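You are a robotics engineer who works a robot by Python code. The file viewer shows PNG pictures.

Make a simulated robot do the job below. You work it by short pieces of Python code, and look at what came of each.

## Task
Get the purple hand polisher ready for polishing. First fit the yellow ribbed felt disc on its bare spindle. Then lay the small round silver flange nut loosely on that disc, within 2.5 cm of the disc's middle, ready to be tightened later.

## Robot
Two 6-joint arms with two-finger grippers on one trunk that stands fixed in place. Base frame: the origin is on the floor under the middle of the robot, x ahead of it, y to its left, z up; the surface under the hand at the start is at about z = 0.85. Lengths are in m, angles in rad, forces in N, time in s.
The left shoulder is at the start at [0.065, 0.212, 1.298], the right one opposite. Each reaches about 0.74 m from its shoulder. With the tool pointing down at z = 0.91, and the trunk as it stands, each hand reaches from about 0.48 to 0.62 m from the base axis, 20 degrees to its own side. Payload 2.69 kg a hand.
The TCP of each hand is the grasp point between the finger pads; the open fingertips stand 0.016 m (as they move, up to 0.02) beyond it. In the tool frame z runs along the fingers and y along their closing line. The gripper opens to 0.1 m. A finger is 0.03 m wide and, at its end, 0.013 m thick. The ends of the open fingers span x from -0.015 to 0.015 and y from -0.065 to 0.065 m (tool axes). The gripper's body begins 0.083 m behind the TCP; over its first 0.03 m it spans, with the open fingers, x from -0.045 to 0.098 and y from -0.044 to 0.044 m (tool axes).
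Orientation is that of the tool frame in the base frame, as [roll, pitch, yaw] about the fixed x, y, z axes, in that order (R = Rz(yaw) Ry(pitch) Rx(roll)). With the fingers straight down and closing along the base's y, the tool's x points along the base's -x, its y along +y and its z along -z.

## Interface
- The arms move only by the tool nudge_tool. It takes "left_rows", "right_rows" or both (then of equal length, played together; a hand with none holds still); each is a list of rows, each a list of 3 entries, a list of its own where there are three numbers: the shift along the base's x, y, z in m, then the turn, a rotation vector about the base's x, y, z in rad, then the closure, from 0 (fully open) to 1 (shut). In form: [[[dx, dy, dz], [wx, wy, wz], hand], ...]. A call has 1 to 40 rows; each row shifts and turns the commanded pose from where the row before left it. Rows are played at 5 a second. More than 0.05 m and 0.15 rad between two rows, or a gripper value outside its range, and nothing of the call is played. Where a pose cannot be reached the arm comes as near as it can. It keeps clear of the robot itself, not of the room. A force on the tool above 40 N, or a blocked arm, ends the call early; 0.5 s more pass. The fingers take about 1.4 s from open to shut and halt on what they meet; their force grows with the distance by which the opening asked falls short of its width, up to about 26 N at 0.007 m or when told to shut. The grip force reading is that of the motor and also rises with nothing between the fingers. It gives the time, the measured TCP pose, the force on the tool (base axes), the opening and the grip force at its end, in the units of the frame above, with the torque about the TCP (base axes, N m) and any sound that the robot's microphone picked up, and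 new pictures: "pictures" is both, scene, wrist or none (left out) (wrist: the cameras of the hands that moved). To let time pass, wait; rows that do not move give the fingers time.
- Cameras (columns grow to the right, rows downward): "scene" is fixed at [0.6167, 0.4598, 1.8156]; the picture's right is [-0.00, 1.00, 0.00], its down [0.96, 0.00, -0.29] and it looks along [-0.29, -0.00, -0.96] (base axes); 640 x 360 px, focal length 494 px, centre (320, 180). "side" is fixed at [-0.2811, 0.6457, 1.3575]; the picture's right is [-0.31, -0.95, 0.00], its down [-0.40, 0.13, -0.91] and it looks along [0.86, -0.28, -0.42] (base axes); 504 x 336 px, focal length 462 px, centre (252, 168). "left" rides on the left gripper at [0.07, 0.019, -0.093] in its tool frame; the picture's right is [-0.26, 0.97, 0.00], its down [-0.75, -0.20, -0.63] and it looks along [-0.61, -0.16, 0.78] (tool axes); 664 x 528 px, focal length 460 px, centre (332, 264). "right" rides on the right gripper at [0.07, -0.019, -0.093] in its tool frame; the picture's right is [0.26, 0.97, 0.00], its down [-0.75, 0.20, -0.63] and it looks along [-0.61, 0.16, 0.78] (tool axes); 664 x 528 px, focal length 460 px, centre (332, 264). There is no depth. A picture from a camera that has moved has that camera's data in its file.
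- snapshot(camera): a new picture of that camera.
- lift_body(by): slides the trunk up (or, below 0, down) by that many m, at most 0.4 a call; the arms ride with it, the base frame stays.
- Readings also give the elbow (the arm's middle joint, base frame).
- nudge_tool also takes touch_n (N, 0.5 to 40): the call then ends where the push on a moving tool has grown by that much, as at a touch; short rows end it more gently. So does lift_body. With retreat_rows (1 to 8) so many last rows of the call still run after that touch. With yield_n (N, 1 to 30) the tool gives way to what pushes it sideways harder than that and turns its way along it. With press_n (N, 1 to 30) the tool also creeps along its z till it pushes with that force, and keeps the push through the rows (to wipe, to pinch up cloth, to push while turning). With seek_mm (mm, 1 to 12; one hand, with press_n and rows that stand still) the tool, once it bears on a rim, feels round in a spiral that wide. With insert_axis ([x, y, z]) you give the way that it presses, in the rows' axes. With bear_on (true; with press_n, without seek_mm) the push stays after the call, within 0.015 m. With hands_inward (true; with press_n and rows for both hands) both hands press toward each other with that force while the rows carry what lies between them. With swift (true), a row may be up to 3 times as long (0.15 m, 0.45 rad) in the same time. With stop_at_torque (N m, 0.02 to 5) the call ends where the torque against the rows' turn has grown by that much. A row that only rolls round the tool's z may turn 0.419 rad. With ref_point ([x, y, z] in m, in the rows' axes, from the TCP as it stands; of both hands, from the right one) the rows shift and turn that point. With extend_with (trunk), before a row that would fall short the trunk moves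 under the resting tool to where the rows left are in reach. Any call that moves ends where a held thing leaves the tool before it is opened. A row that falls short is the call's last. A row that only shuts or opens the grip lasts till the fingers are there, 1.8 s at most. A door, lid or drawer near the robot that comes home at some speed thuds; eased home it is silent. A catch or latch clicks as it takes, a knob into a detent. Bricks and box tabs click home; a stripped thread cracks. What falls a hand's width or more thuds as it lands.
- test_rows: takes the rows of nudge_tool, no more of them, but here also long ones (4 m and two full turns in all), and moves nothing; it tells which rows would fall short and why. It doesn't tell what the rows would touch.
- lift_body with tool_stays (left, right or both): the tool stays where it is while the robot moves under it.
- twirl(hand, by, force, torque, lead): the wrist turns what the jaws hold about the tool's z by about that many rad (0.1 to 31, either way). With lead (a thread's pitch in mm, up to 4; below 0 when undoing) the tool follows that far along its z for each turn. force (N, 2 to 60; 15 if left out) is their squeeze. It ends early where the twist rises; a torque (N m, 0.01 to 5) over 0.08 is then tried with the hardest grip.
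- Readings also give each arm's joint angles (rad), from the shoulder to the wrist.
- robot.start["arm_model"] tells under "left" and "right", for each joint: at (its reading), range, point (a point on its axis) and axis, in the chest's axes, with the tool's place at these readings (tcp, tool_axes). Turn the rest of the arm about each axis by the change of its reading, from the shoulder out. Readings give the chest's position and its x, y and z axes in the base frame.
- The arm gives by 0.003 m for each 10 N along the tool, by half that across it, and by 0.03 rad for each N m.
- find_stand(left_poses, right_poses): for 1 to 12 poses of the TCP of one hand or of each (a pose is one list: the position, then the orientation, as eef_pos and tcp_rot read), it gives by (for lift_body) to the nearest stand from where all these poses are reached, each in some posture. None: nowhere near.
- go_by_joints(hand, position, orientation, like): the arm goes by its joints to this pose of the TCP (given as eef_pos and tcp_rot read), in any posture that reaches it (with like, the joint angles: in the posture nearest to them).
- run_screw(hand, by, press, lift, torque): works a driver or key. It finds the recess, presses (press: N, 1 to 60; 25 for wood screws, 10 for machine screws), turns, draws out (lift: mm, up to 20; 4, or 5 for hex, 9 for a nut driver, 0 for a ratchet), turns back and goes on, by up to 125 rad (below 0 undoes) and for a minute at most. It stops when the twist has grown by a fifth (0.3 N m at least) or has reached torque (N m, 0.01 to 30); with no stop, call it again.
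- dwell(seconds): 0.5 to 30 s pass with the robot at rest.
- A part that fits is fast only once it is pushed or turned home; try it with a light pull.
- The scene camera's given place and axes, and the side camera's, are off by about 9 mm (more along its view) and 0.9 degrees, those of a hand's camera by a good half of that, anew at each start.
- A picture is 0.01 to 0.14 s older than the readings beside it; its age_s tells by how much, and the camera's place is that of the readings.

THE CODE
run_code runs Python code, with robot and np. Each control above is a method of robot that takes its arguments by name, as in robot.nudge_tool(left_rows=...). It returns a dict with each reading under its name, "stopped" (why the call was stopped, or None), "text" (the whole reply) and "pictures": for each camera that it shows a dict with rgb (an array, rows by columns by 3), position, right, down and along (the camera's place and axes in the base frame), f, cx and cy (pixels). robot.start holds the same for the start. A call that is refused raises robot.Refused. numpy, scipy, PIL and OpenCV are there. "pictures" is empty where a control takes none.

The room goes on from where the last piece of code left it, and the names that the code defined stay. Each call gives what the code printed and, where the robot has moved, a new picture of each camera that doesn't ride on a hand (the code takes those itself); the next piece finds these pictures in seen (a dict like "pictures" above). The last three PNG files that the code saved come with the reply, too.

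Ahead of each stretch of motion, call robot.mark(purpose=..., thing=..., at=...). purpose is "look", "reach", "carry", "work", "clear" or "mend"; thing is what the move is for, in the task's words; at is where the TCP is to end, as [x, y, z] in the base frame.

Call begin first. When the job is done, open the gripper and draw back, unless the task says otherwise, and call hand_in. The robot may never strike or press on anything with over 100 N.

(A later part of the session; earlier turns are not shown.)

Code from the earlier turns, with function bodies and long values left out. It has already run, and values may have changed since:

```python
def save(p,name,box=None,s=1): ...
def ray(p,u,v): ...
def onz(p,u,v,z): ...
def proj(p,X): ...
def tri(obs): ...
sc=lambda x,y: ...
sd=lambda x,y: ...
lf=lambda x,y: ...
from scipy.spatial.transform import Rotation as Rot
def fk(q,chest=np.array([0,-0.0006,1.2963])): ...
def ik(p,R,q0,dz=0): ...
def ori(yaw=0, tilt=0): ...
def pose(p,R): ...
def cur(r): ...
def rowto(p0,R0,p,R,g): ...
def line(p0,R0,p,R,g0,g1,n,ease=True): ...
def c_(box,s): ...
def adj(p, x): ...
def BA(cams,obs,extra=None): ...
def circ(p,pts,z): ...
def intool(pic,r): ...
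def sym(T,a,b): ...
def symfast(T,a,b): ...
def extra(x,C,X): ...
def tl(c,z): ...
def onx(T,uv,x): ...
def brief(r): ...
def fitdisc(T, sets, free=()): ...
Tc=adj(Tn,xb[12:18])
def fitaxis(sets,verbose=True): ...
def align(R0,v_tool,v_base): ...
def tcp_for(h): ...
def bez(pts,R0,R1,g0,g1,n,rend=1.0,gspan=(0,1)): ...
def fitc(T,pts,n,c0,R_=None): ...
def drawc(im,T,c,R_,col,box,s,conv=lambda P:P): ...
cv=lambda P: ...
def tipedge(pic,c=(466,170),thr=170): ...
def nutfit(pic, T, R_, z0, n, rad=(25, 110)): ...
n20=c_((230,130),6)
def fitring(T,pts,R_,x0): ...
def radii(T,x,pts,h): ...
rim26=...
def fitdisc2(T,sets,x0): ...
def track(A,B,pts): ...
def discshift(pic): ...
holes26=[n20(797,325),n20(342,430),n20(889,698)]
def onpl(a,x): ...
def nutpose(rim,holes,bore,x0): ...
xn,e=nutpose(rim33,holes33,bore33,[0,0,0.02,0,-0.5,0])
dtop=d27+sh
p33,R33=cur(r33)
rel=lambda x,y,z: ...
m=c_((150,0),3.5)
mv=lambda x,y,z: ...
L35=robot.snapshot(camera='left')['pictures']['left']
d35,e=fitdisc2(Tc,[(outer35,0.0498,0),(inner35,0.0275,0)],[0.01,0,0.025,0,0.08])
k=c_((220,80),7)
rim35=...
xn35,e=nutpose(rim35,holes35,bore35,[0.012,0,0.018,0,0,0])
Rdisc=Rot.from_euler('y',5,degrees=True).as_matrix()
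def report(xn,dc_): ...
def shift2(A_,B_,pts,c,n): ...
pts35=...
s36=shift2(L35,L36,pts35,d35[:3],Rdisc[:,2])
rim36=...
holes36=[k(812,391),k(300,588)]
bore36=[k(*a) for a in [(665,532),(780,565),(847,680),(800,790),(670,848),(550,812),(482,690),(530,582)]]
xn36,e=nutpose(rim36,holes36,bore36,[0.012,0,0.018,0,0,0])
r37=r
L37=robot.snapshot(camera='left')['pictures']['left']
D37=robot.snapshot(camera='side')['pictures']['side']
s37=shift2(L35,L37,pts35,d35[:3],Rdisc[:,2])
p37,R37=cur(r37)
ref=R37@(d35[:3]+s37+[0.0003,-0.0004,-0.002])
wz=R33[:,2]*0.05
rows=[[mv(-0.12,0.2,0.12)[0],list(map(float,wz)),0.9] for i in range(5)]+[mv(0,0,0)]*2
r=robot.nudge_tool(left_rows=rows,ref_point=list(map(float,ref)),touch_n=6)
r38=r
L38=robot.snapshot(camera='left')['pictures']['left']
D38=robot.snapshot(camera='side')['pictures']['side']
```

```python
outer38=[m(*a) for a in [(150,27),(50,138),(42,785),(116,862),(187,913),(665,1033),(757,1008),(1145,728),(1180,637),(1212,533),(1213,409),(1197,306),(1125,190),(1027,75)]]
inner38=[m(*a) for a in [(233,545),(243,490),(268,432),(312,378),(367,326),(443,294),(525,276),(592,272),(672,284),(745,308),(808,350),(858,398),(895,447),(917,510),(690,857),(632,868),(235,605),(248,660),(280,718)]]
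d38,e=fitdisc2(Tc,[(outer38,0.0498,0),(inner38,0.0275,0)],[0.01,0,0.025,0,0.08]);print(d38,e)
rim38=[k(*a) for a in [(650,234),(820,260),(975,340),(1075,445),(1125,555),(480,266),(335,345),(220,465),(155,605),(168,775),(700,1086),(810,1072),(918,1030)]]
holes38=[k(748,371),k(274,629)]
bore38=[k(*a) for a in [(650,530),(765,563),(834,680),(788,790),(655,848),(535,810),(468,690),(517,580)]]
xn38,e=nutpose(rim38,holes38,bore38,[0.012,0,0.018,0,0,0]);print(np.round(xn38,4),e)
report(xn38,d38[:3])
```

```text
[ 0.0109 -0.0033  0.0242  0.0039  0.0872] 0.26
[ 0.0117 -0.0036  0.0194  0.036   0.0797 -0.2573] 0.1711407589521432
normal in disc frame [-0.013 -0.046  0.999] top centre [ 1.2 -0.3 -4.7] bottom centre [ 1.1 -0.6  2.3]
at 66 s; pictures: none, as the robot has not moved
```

```python
p38,R38=cur(r38);RD=R38@Rdisc   # disc frame axes in base
mv2=lambda x,y,z:[list(map(float,RD@np.array([x,y,z])*1e-3)),[0,0,0],0.9]
rows=[mv2(-0.5,0.15,-0.05)]*6+[mv2(0,0,0)]*2
r=robot.nudge_tool(left_rows=rows,touch_n=6);brief(r);r39=r
L39=robot.snapshot(camera='left')['pictures']['left'];save(L39,'a.png',(220,80,420,250),7)
D39=robot.snapshot(camera='side')['pictures']['side'];save(D39,'c.png',(155,160,235,220),16)
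pts38=[m(*a) for a in [(150,40),(50,138),(42,785),(116,862),(665,1033),(1180,637),(1212,533),(1213,409),(1197,306),(1125,190),(1027,75),(268,432),(312,378),(367,326),(443,294),(525,276),(592,272),(672,284),(745,308),(808,350),(858,398)]]
s39=shift2(L38,L39,pts38,d38[:3],Rdisc[:,2]);print('hand moved (mm)',np.round(-Rdisc.T@s39*1e3,2))
```

```text
{'t': 67.3, 'stopped': None, 'left_eef_pos': [0.5034, 0.5218, 0.9715], 'left_tcp_rot': [3.102, 0.165, -3.128], 'left_wrist_force': [-0.9, -0.3, 3.8], 'left_torque': [-0.04, 0.06, -0.02], 'left_width': 0.0096, 'left_finger_force': 0.1, 'left_joint angles': [0.654, 0.833, 0.0, 1.114, 0.717, -1.705, -0.136]}
trunk travel left (down, up): [-0.803, 0.137]
hand moved (mm) [-0.78  1.1   0.12]
at 67 s; pictures: scene, side, a.png, c.png
```

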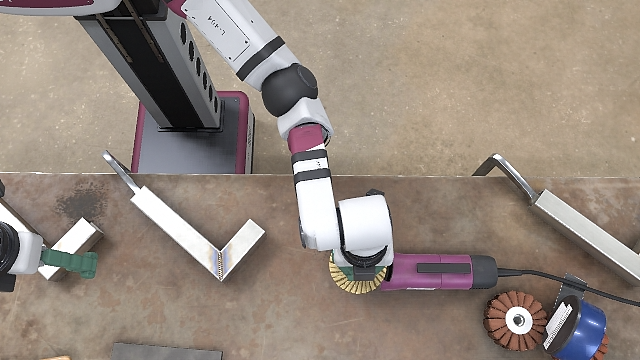

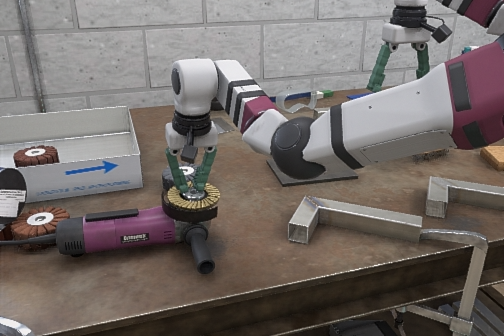

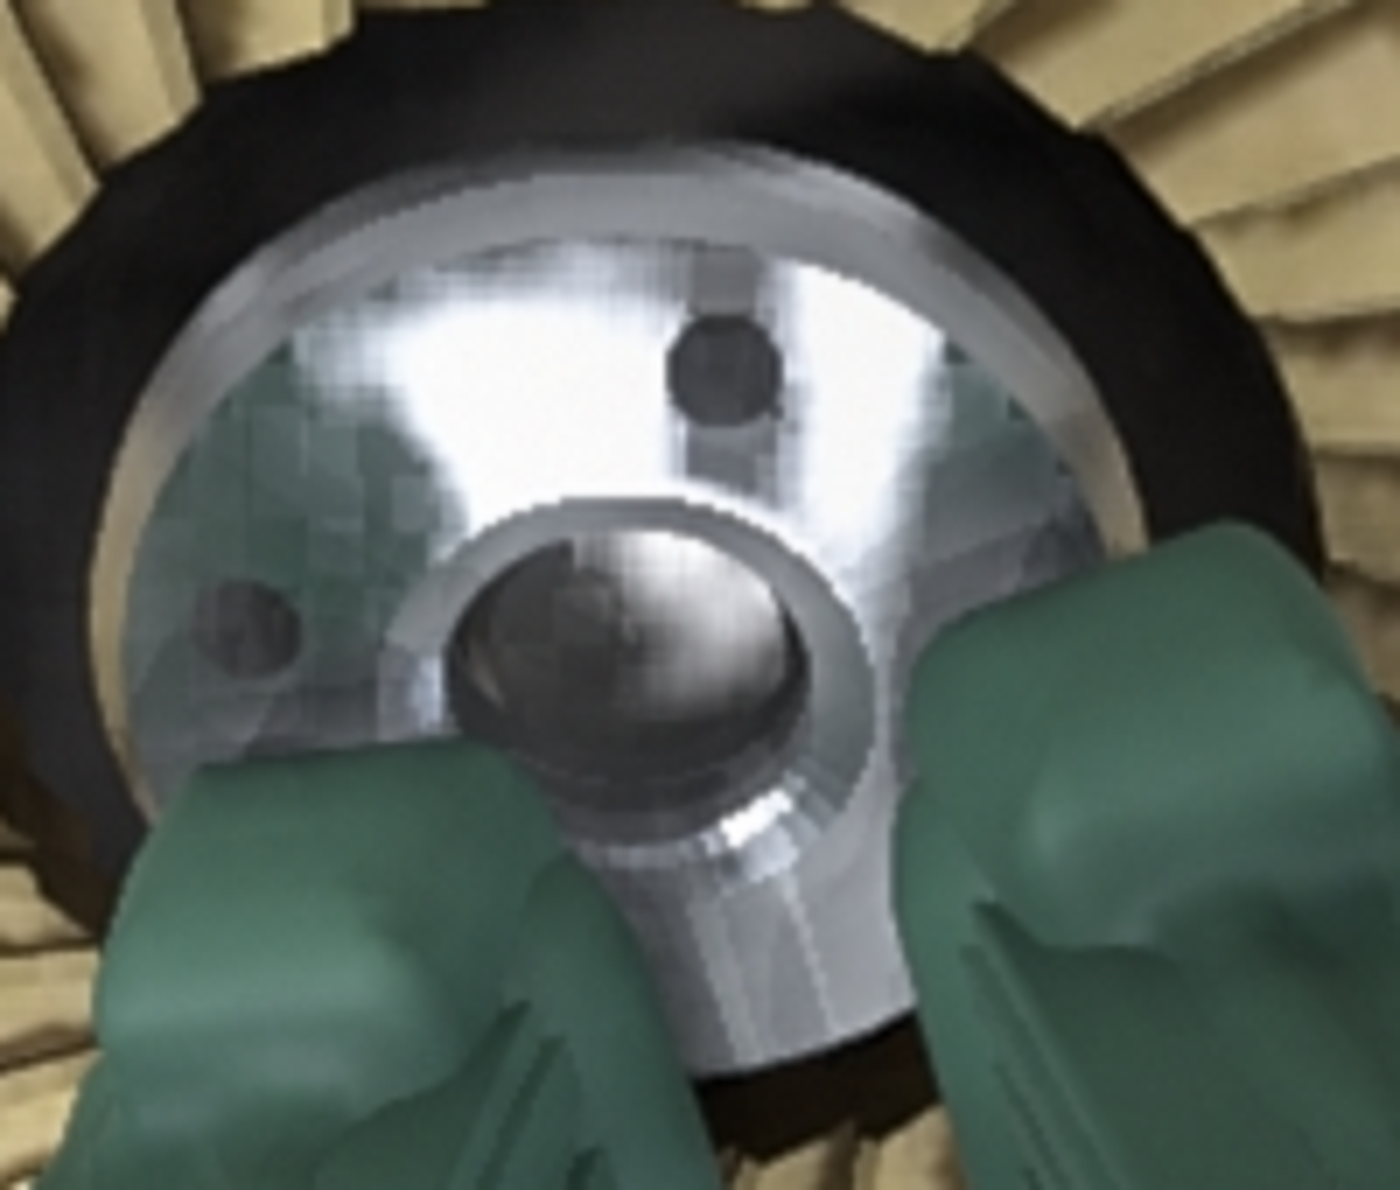

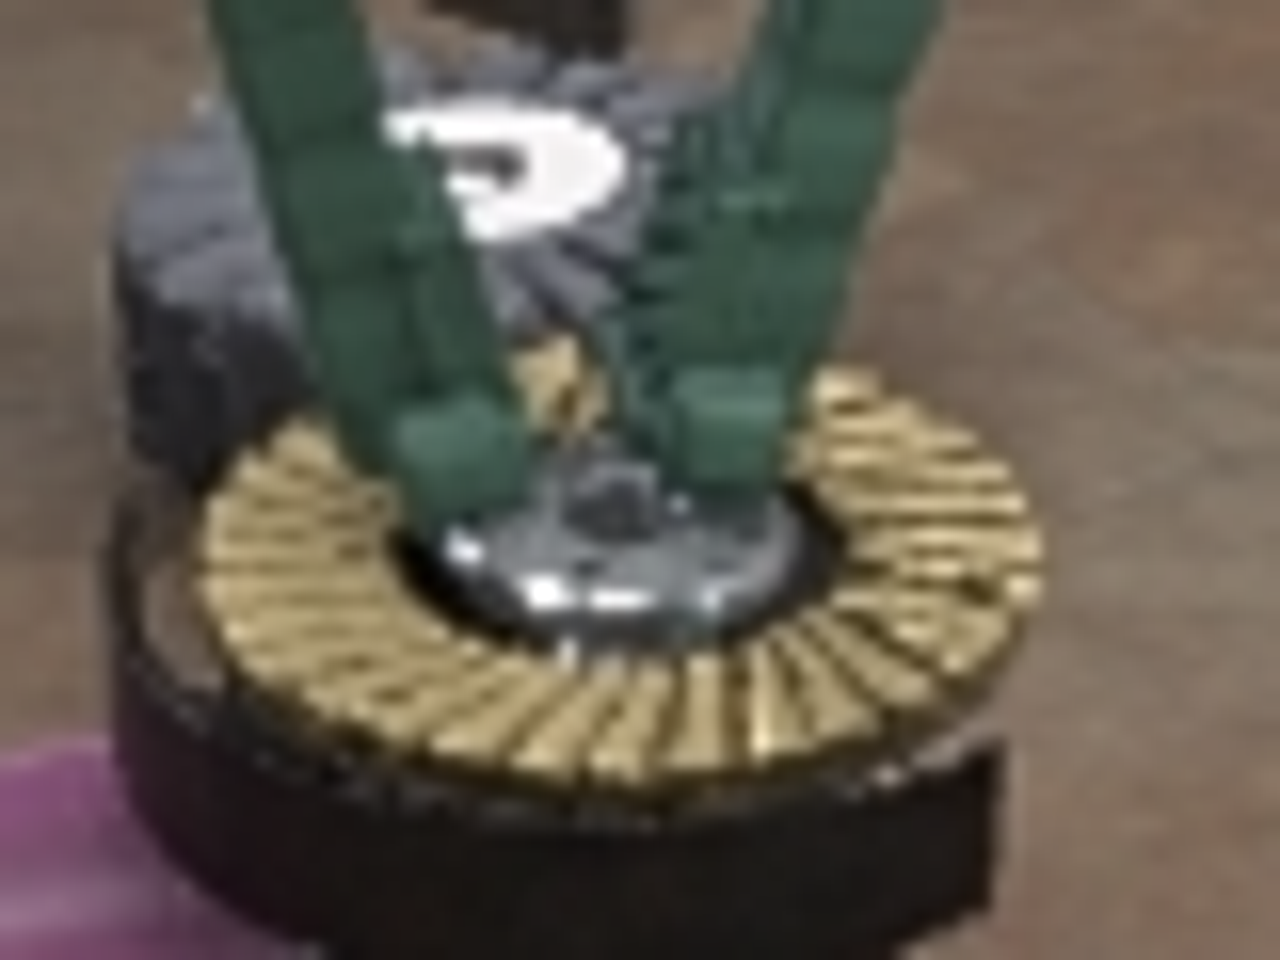

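```python
rows=[mv2(0,0,-0.5)]*6+[mv2(0,0,-1)]*2+[mv2(0,0,0)]*2
r=robot.nudge_tool(left_rows=rows);brief(r);r40=r
L40=robot.snapshot(camera='left')['pictures']['left'];save(L40,'a.png',(220,80,420,250),7);save(L40,'b.png',(150,0,530,340),3.5)
D40=robot.snapshot(camera='side')['pictures']['side'];save(D40,'c.png',(155,160,235,220),16)
s40=shift2(L38,L40,pts38,d38[:3],Rdisc[:,2]);print('hand moved (mm)',np.round(-Rdisc.T@s40*1e3,2))
```

```text
{'t': 69.4, 'stopped': None, 'left_eef_pos': [0.5032, 0.5223, 0.9732], 'left_tcp_rot': [3.102, 0.167, -3.128], 'left_wrist_force': [-0.2, 0.3, 0.6], 'left_torque': [0.01, 0.0, 0.03], 'left_width': 0.0096, 'left_finger_force': 0.0, 'left_joint angles': [0.653, 0.84, 0.0, 1.126, 0.726, -1.714, -0.129]}
trunk travel left (down, up): [-0.803, 0.137]
hand moved (mm) [-3.28  2.11 -2.83]
at 69 s; pictures: scene, side, a.png, b.png, c.png
```

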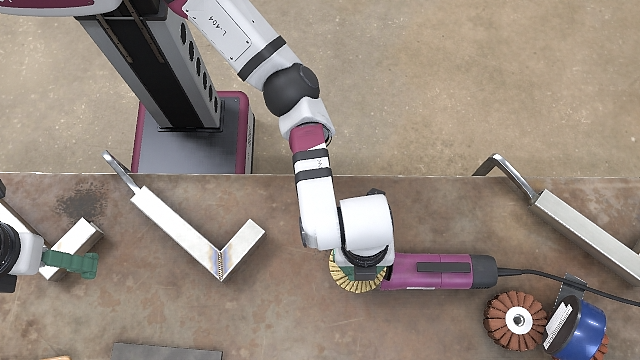

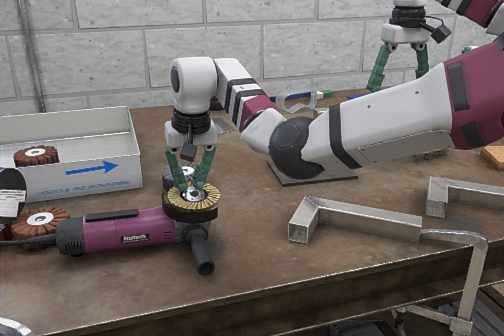

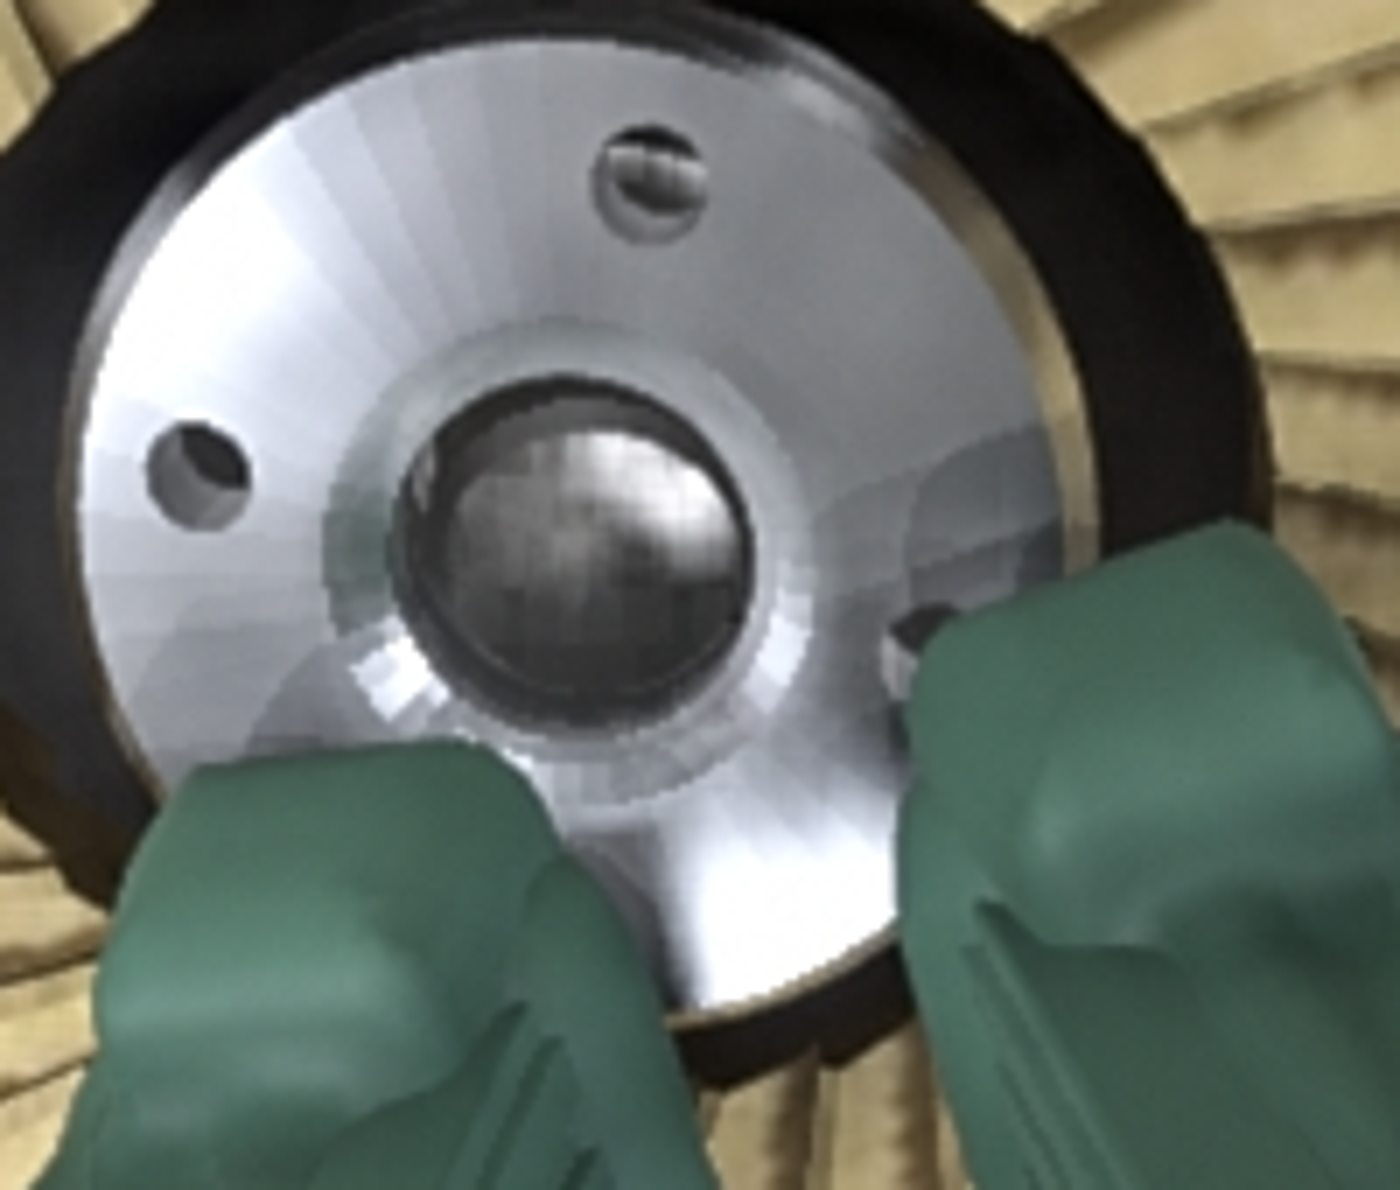

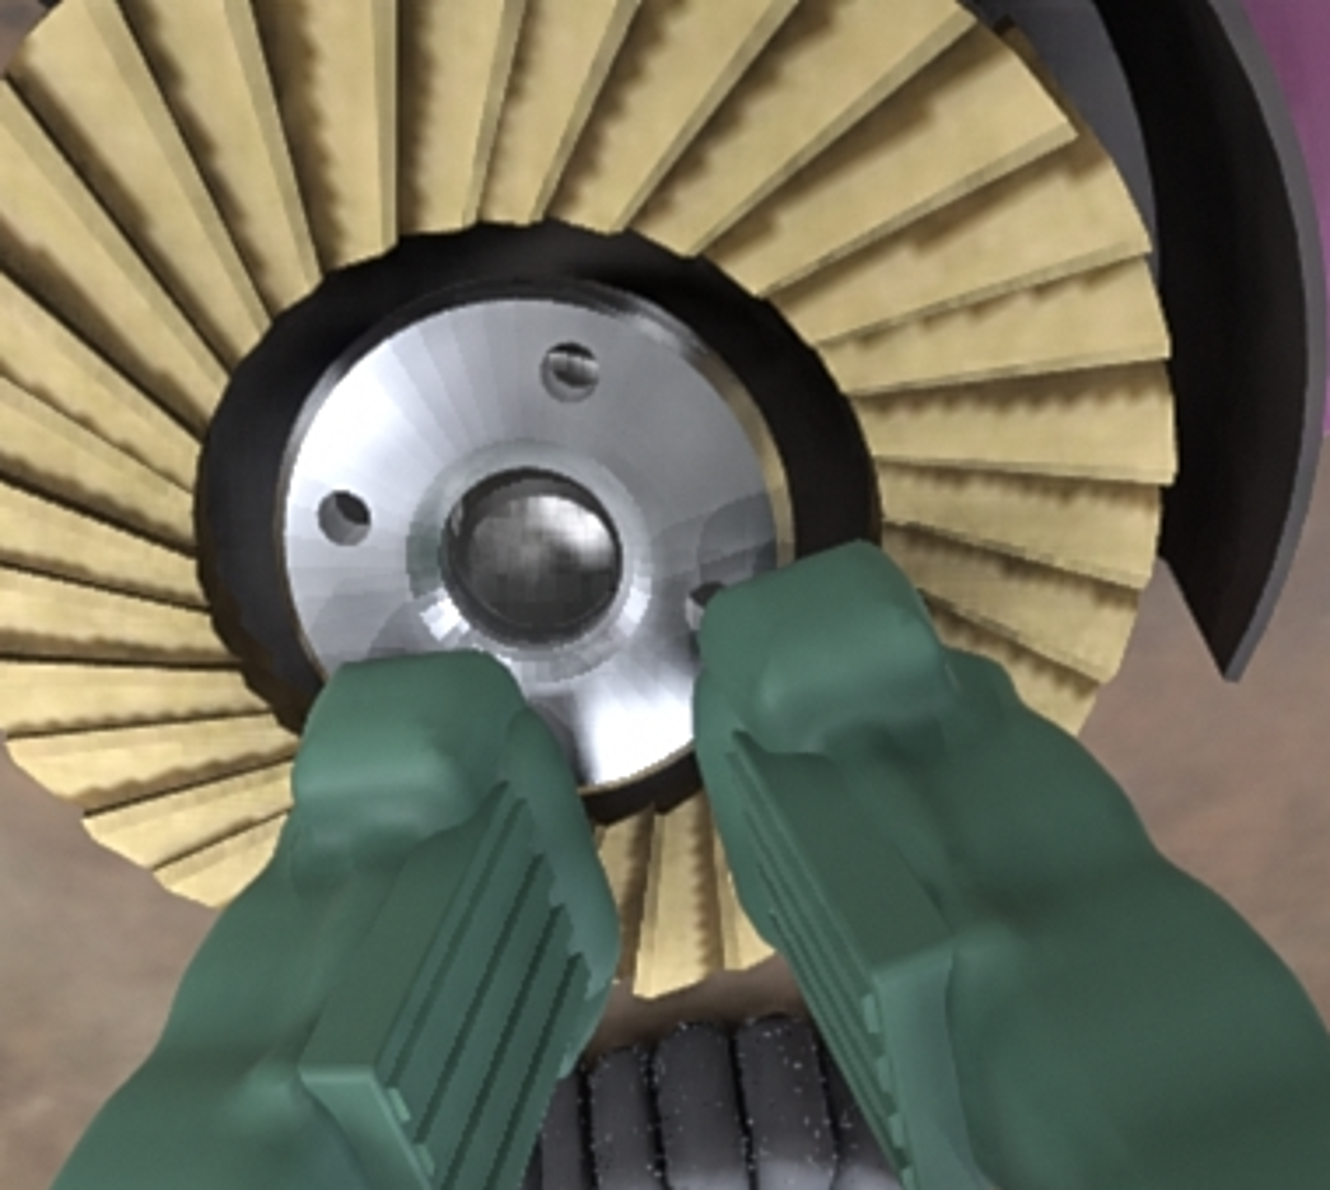

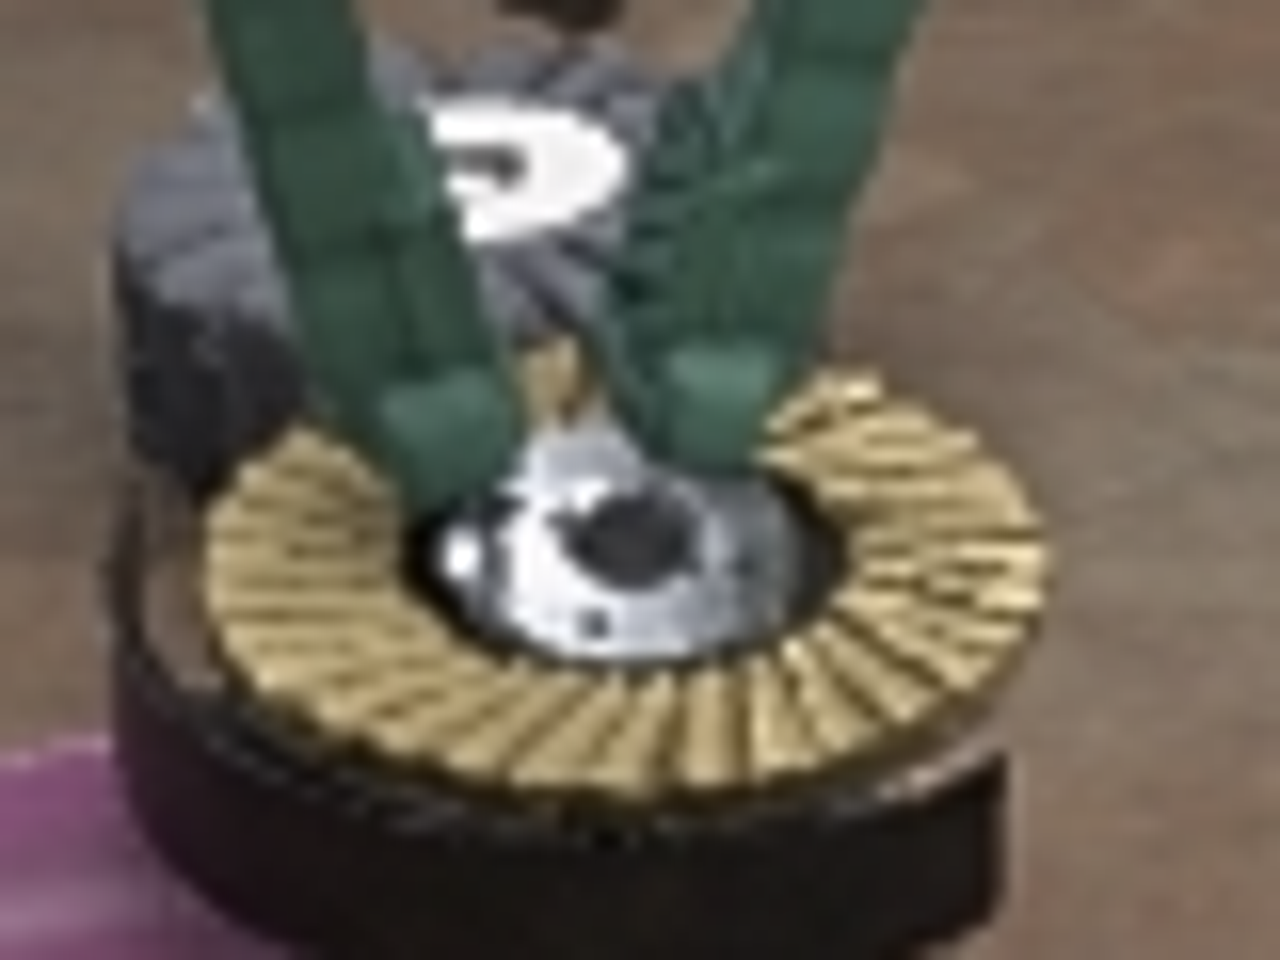

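```python
rim40=[k(*a) for a in [(560,38),(720,68),(880,160),(990,290),(1052,430),(1063,560),(895,922),(800,982),(690,1015),(165,790),(100,650),(78,490),(105,330),(180,205),(290,112),(420,55)]]
holes40=[k(650,184),k(198,476)]
bore40=[k(*a) for a in [(565,374),(690,420),(756,555),(710,680),(585,737),(460,690),(392,550),(440,425)]]
xn40,e=nutpose(rim40,holes40,bore40,[0.016,-0.005,0.022,0,-0.2,-0.25]);print(np.round(xn40,4),e)
d40=d38[:3]+s40;report(xn40,d40)
def edges(xn,dc_):
    Rm=Rot.from_rotvec(xn[3:]).as_matrix();out=[]
    for a in np.radians(np.arange(0,360,30)):
        P=Rdisc.T@(xn[:3]+Rm@[0.0072*np.cos(a),0.0072*np.sin(a),0.007]-dc_)*1e3
        out.append((round(np.degrees(np.arctan2(P[1],P[0]))),round(np.hypot(P[0],P[1]),1),round(P[2],1)))
    print([(a,float(b),float(c)) for a,b,c in out])
edges(xn40,d40);edges(xn38,d38[:3]);edges(xn35,d35[:3])
_R=Rdisc;Rdisc=np.eye(3);edges(xn,dtop);Rdisc=_R
```

```text
[ 0.0172 -0.0055  0.022   0.0133 -0.2017 -0.3023] 0.10127858066345137
normal in disc frame [-0.284  0.017  0.959] top centre [ 3.2 -0.1 -4.5] bottom centre [1.2 0.  2.2]
[(-15, 8.1, 4.2), (11, 8.1, 4.2), (38, 8.0, 3.7), (65, 7.6, 2.7), (92, 7.0, 1.7), (123, 6.3, 0.8), (158, 5.8, 0.3), (-164, 5.8, 0.3), (-129, 6.3, 0.8), (-97, 6.9, 1.7), (-69, 7.5, 2.8), (-42, 7.9, 3.7)]
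[(-17, 8.5, 2.3), (9, 8.2, 2.4), (36, 7.6, 2.6), (65, 7.0, 2.6), (97, 6.3, 2.6), (132, 5.9, 2.4), (169, 5.9, 2.3), (-156, 6.3, 2.1), (-124, 7.0, 2.0), (-95, 7.6, 1.9), (-68, 8.2, 2.0), (-42, 8.5, 2.1)]
[(-15, 7.8, 3.3), (13, 7.2, 3.4), (44, 6.6, 3.4), (77, 6.1, 3.1), (113, 6.0, 2.8), (148, 6.2, 2.4), (-178, 6.7, 2.1), (-148, 7.3, 2.0), (-120, 7.9, 2.1), (-93, 8.3, 2.3), (-68, 8.4, 2.7), (-42, 8.3, 3.0)]
[(-4, 8.0, 7.4), (23, 7.7, 7.3), (51, 7.4, 6.5), (79, 6.9, 5.1), (108, 6.2, 3.4), (141, 5.4, 2.0), (-178, 5.0, 1.2), (-137, 5.5, 1.2), (-104, 6.7, 2.1), (-78, 7.7, 3.5), (-54, 8.3, 5.1), (-30, 8.3, 6.6)]
at 69 s; pictures: none, as the robot has not moved
```

```python
p40,R40=cur(r40)
robot.mark(purpose='clear',thing='silver flange nut',at=list(map(float,p40+RD@[0,0,-0.014])))
rows=[mv2(0,0,-1),mv2(0,0,-1.5),mv2(0,0,-2.5),mv2(0,0,-4),[mv2(0,0,-5)[0],[0,0,0],0.75]]
r=robot.nudge_tool(left_rows=rows);brief(r);r41=r
L41=robot.snapshot(camera='left')['pictures']['left'];save(L41,'a.png',(220,40,420,210),7);save(L41,'b.png',(130,0,510,340),3.5)
D41=robot.snapshot(camera='side')['pictures']['side'];save(D41,'c.png',(155,160,235,220),16)
```

```text
{'t': 71.0, 'stopped': None, 'left_eef_pos': [0.5034, 0.5207, 0.9873], 'left_tcp_rot': [3.102, 0.165, -3.126], 'left_wrist_force': [0.4, 0.6, 0.8], 'left_torque': [0.0, -0.01, -0.01], 'left_width': 0.025, 'left_finger_force': 0.1, 'left_joint angles': [0.658, 0.859, 0.0, 1.164, 0.745, -1.752, -0.108]}
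trunk travel left (down, up): [-0.803, 0.137]
at 71 s; pictures: scene, side, a.png, b.png, c.png
```

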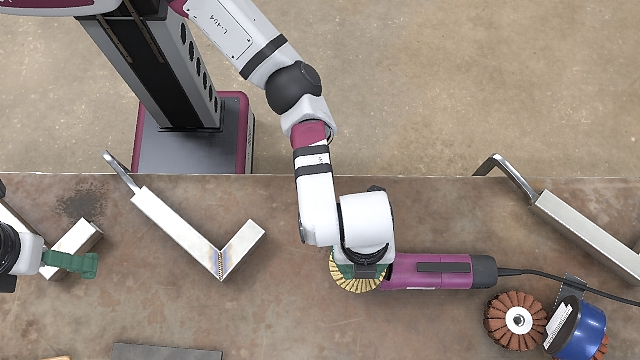

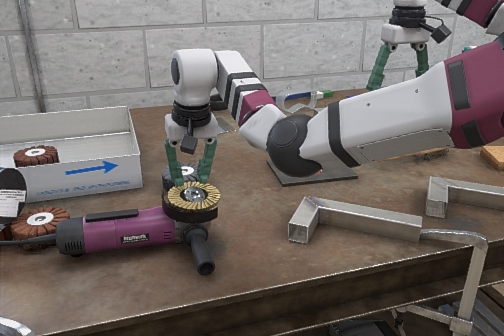

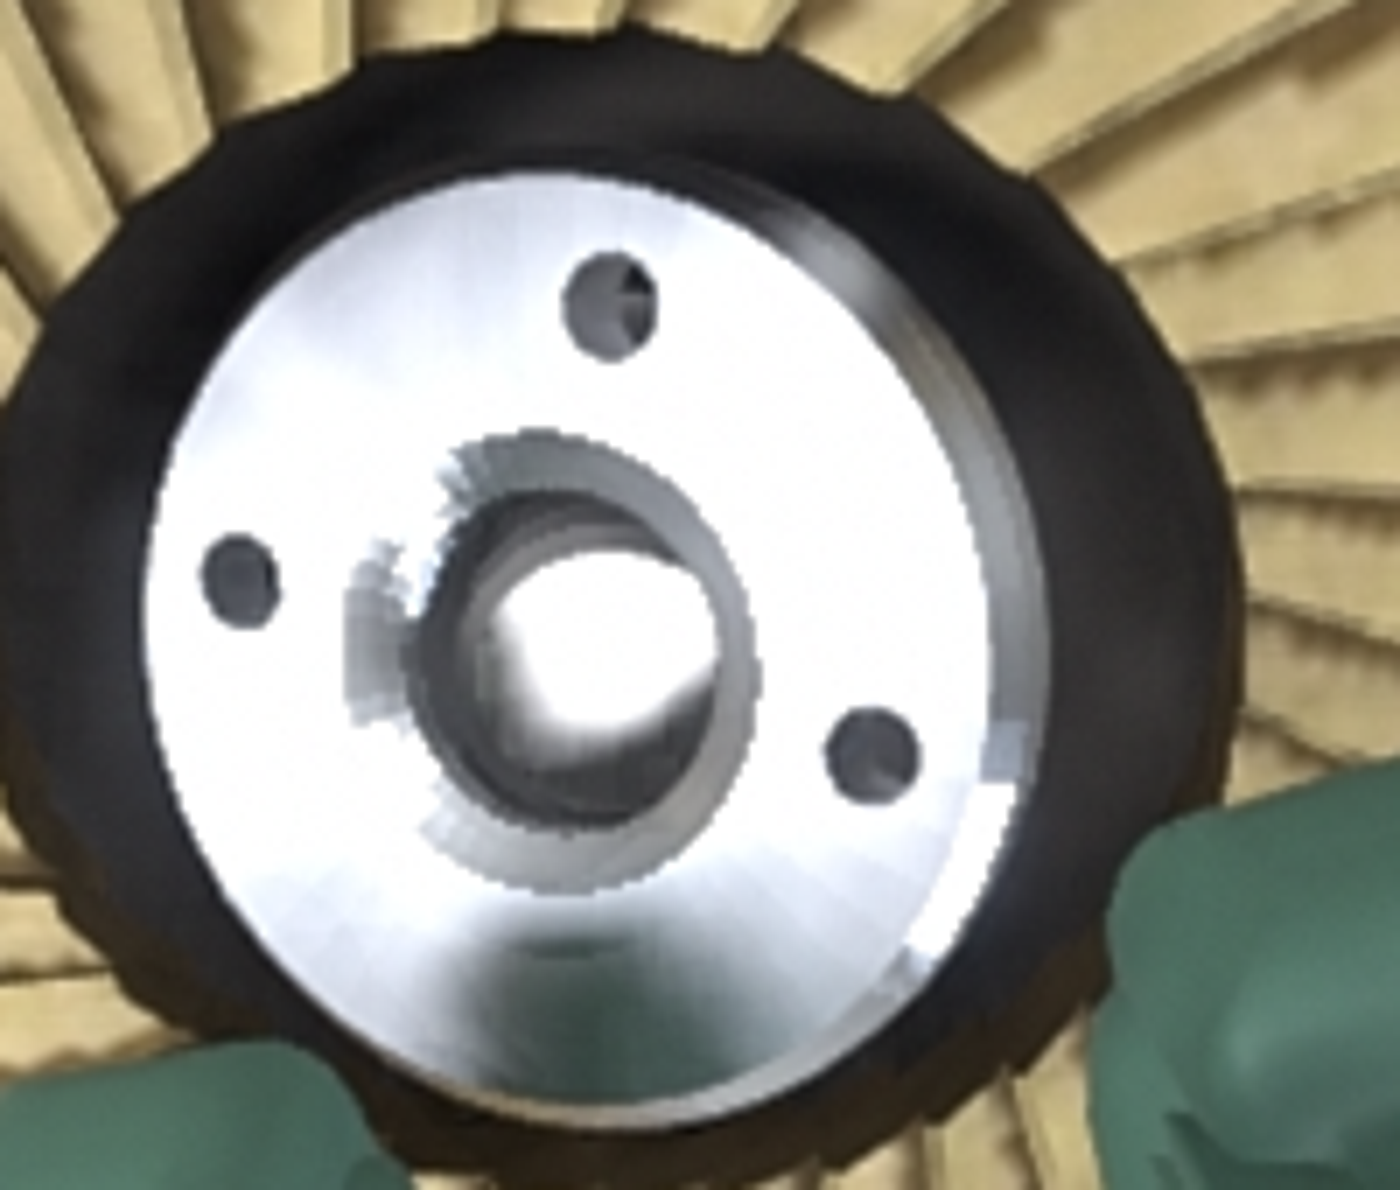

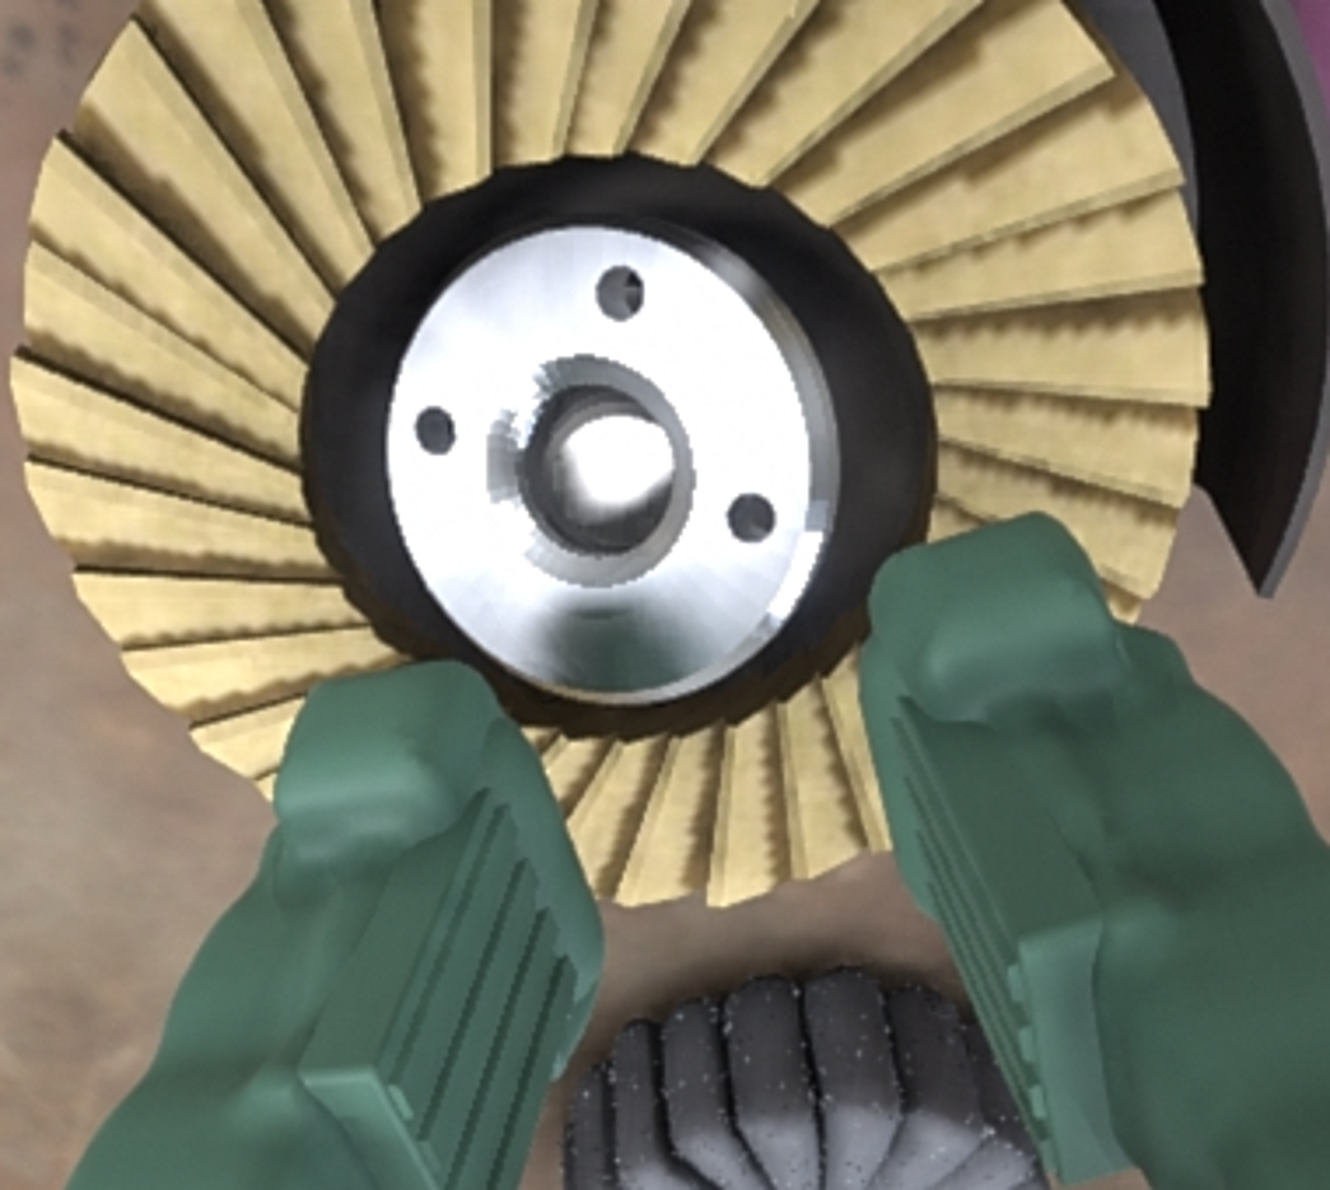

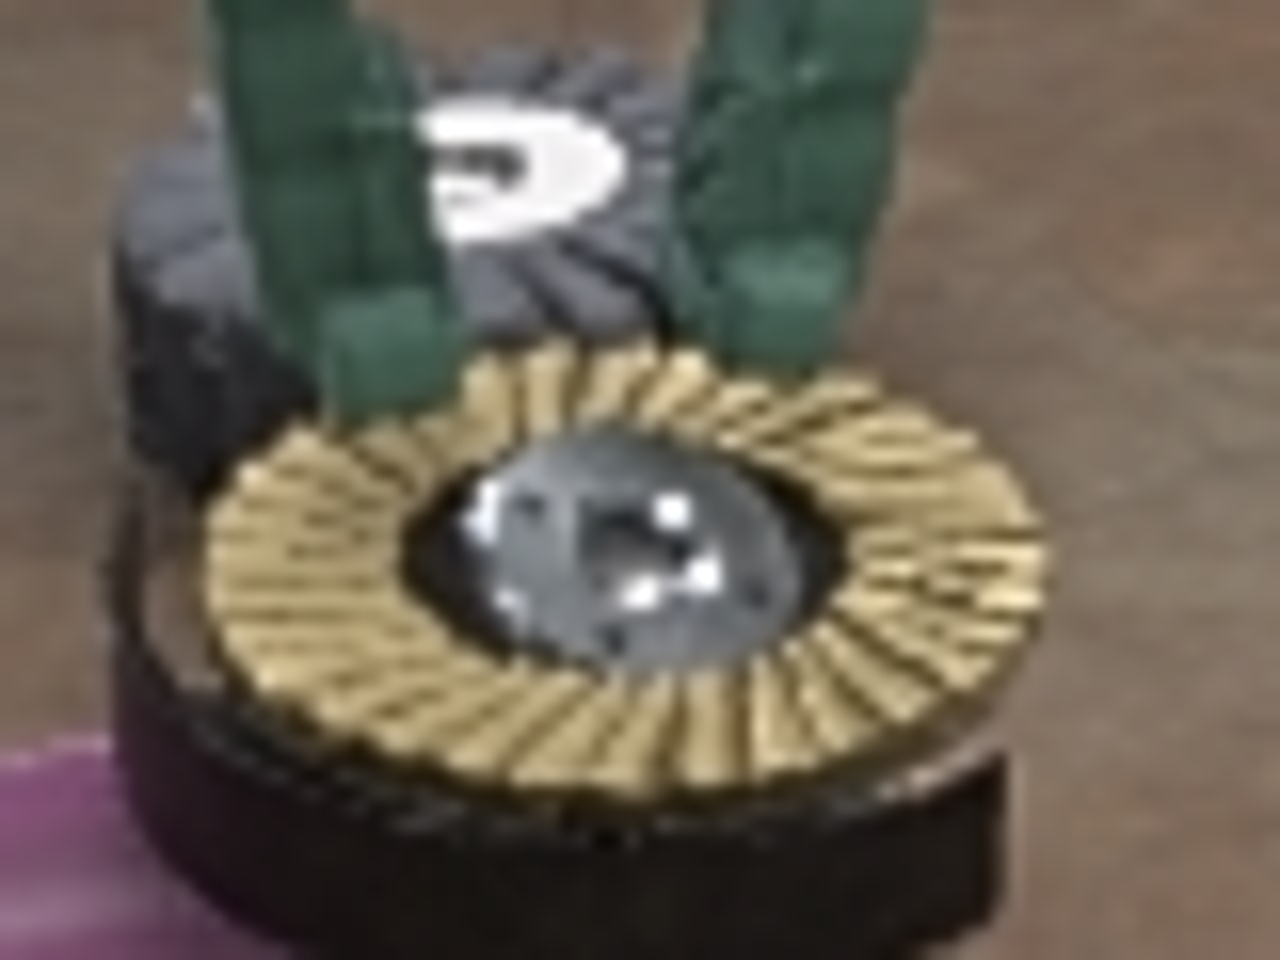

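```python
m2=c_((130,0),3.5);k2=c_((220,40),7)
outer41=[m2(*a) for a in [(133,15),(57,133),(30,240),(13,352),(25,460),(75,572),(122,652),(190,728),(255,782),(615,905),(708,906),(793,880),(868,852),(1153,598),(1178,507),(1207,406),(1200,283),(1182,183),(1112,73)]]
inner41=[m2(*a) for a in [(300,418),(308,355),(335,300),(375,245),(423,205),(493,170),(565,157),(630,152),(703,162),(772,184),(832,226),(873,270),(910,320),(934,383),(938,440),(822,677),(781,701),(726,724),(672,736),(618,741),(310,522),(340,585),(372,626)]]
d41,e=fitdisc2(Tc,[(outer41,0.0498,0),(inner41,0.0275,0)],[0.015,-0.005,0.04,0,0.08]);print(d41,e)
rim41=[k2(*a) for a in [(530,172),(680,198),(820,290),(925,420),(980,570),(988,700),(960,850),(900,965),(790,1065),(620,1106),(470,1085),(330,1005),(220,870),(160,730),(146,600),(170,450),(245,310),(380,208)]]
holes41=[k2(611,305),k2(241,581),k2(872,755)]
bore41=[k2(*a) for a in [(545,490),(650,525),(712,600),(722,690),(680,785),(580,832),(470,790),(412,680),(425,590),(470,520)]]
xn41,e=nutpose(rim41,holes41,bore41,[0.02,-0.008,0.036,-0.3,-0.3,-0.25]);print(np.round(xn41,4),e)
report(xn41,d41[:3])
Rm=Rot.from_rotvec(xn41[3:]).as_matrix();print('tilt to disc',np.degrees(np.arccos((Rdisc.T@Rm)[2,2])),'tilt to vertical',np.degrees(np.arccos(-(cur(r41)[1]@Rm)[2,2])))
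for name,R_,h in(('rim bottom',0.0205,0.0055),('rim bottom7',0.0205,0.007)):
    Pn=(np.array([xn41[:3]+Rm@[R_*np.cos(a),R_*np.sin(a),h] for a in np.linspace(0,2*np.pi,72)])-d41[:3])@Rdisc
    i=np.argmax(Pn[:,2]);print(name,'low',np.round(Pn[i]*1e3,1),'r',np.hypot(*Pn[i,:2])*1e3)
edges(xn41,d41[:3])
```

```text
[ 0.0156 -0.005   0.0401  0.0079  0.092 ] 0.3
[ 0.0182 -0.0068  0.0376 -0.1923 -0.3606 -0.3662] 0.12042120884635929
normal in disc frame [-0.387  0.247  0.888] top centre [ 2.8 -1.8 -2.3] bottom centre [ 0.1 -0.1  4. ]
tilt to disc 27.354347079309935 tilt to vertical 32.321705784791874
rim bottom low [ 16.1 -10.1  12. ] r 19.01947917908498
rim bottom7 low [15.5 -9.7 13.4] r 18.330259721833677
[(-21, 6.5, 7.2), (11, 6.8, 6.5), (39, 7.1, 5.0), (66, 7.1, 3.3), (94, 6.8, 1.8), (126, 6.4, 0.8), (160, 6.3, 0.7), (-168, 6.7, 1.4), (-139, 7.1, 2.9), (-112, 7.2, 4.6), (-85, 7.0, 6.1), (-54, 6.6, 7.1)]
at 71 s; pictures: none, as the robot has not moved
```

```python
print(r['text'])
pl=robot.snapshot(camera='left')['pictures']['left']
ps=robot.snapshot(camera='scene')['pictures']['scene']
pd=robot.snapshot(camera='side')['pictures']['side']
from PIL import Image
Image.fromarray(pl['rgb']).save('l.png')
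Image.fromarray(ps['rgb']).resize((1280,720),Image.LANCZOS).save('s.png')
Image.fromarray(pd['rgb']).resize((1260,840),Image.LANCZOS).save('d.png')
```

```text
t: 71.0
left_eef_pos: [0.5034, 0.5207, 0.9873]
left_tcp_rot: [3.102, 0.165, -3.126]
left_wrist_force: [0.4, 0.6, 0.8]
left_torque: [0.0, -0.01, -0.01]
left_width: 0.025
left_finger_force: 0.1
left_joint angles: [0.658, 0.859, 0.0, 1.164, 0.745, -1.752, -0.108]
left_elbow: [0.2522, 0.4116, 1.1281]
right_eef_pos: [0.5228, 0.0691, 1.1206]
right_tcp_rot: [3.141, 0.0, 3.14]
right_wrist_force: [-0.2, -0.3, 0.1]
right_torque: [-0.03, -0.04, 0.04]
right_width: 0.0999
right_finger_force: 0.0
right_joint angles: [1.587, -0.105, 0.0, 0.522, -2.836, 1.969, -2.597]
right_elbow: [0.3517, -0.0887, 1.259]
left joints allow a turn about the tool's z of: [2.793, -2.967]
trunk travel left (down, up): [-0.803, 0.137]
chest position: [-0.0001, -0.0001, 1.2441]
chest axes: [[1.0, 0.0, -0.0002], [0.0, 1.0, -0.0003], [0.0002, 0.0003, 1.0]]
at 71 s; pictures: l.png, s.png, d.png
```

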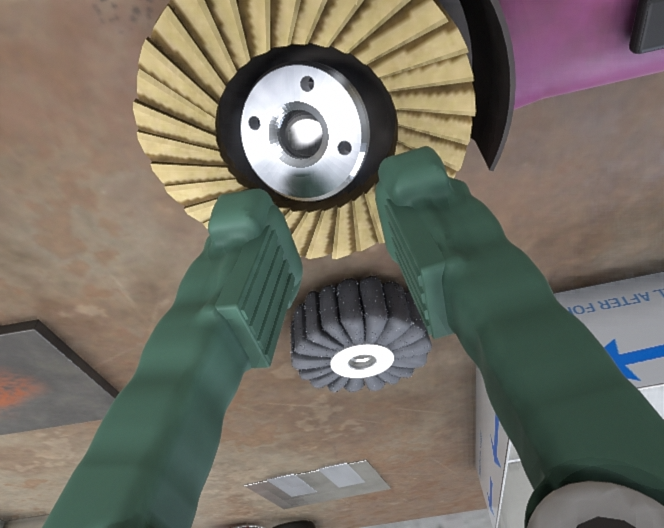

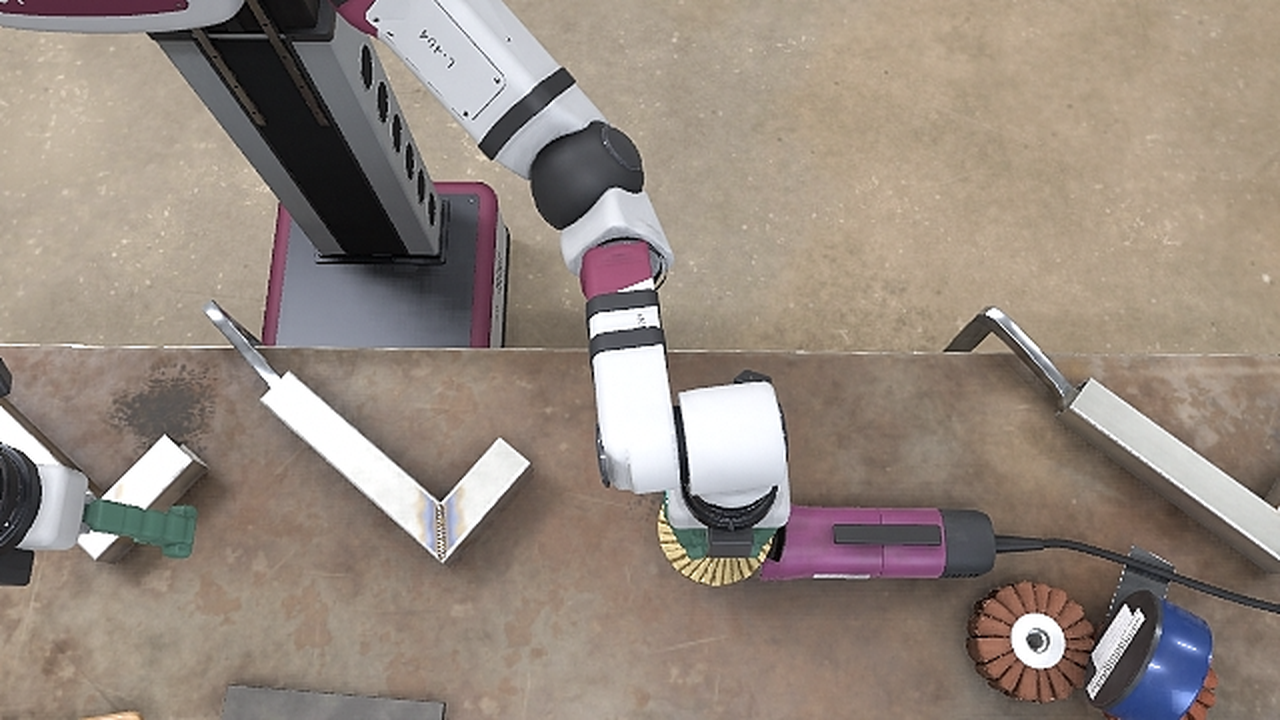

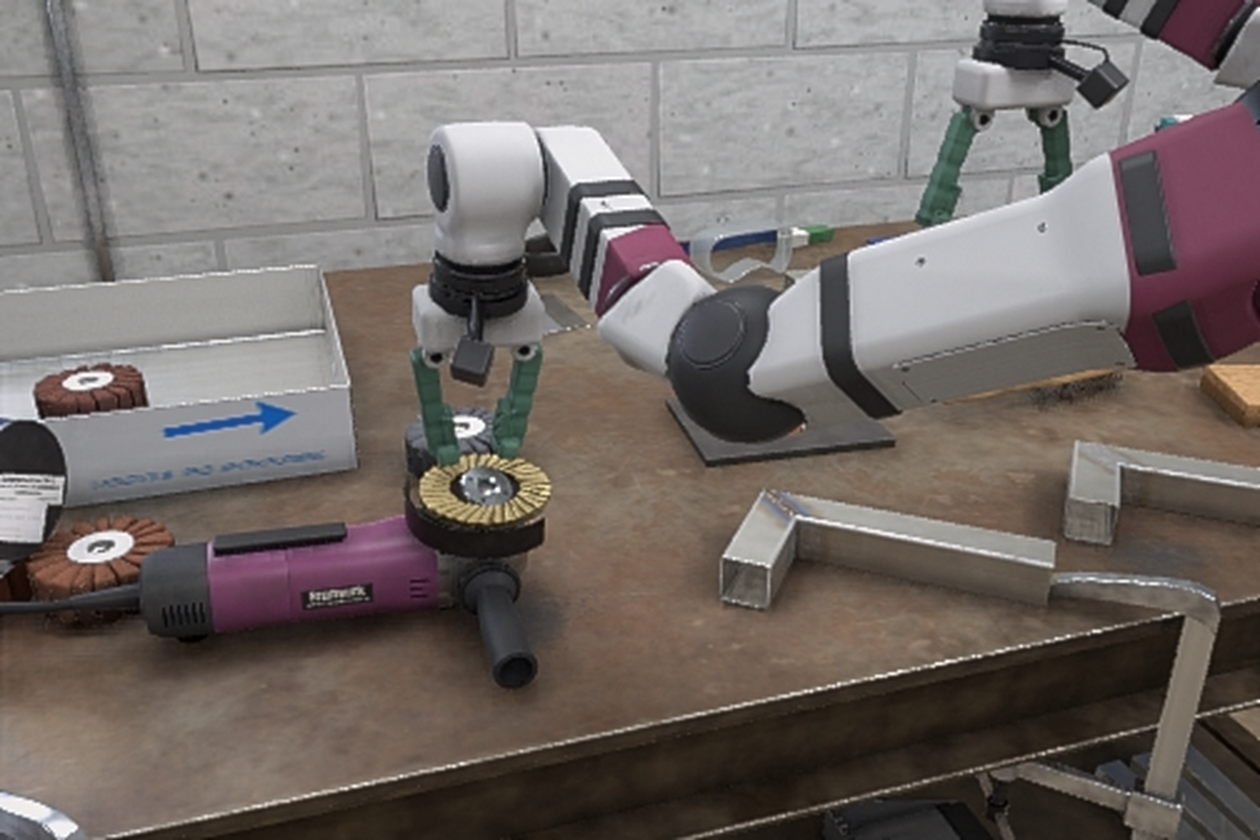

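```python
p0,R0=cur(r)
for goal,Rg in (((0.44,0.46,1.06),ori(0,15)),((0.45,0.45,1.07),ori(0,20)),((0.44,0.46,1.05),R0)):
    rows,Pp,RR=bez([p0,p0+np.array([-0.005,0,0.05]),goal],R0,Rg,0.75,0.0,8,1.0,(0.1,1.0))
    t=robot.test_rows(left_rows=rows)
    print(goal,np.round(Rot.from_matrix(Rg).as_euler('xyz'),3),t['text'])
print(np.round(R0,3)); print(np.round(ori(0,15),3))
```

```text
(0.44, 0.46, 1.06) [3.142 0.262 3.142] every row is in reach
(0.45, 0.45, 1.07) [3.142 0.349 3.142] every row is in reach
(0.44, 0.46, 1.05) [ 3.102  0.165 -3.126] every row is in reach
[[-0.986 -0.022  0.163]
 [-0.015  0.999  0.042]
 [-0.164  0.039 -0.986]]
[[-0.966  0.     0.259]
 [ 0.     1.     0.   ]
 [-0.259  0.    -0.966]]
at 71 s; pictures: scene, side
```

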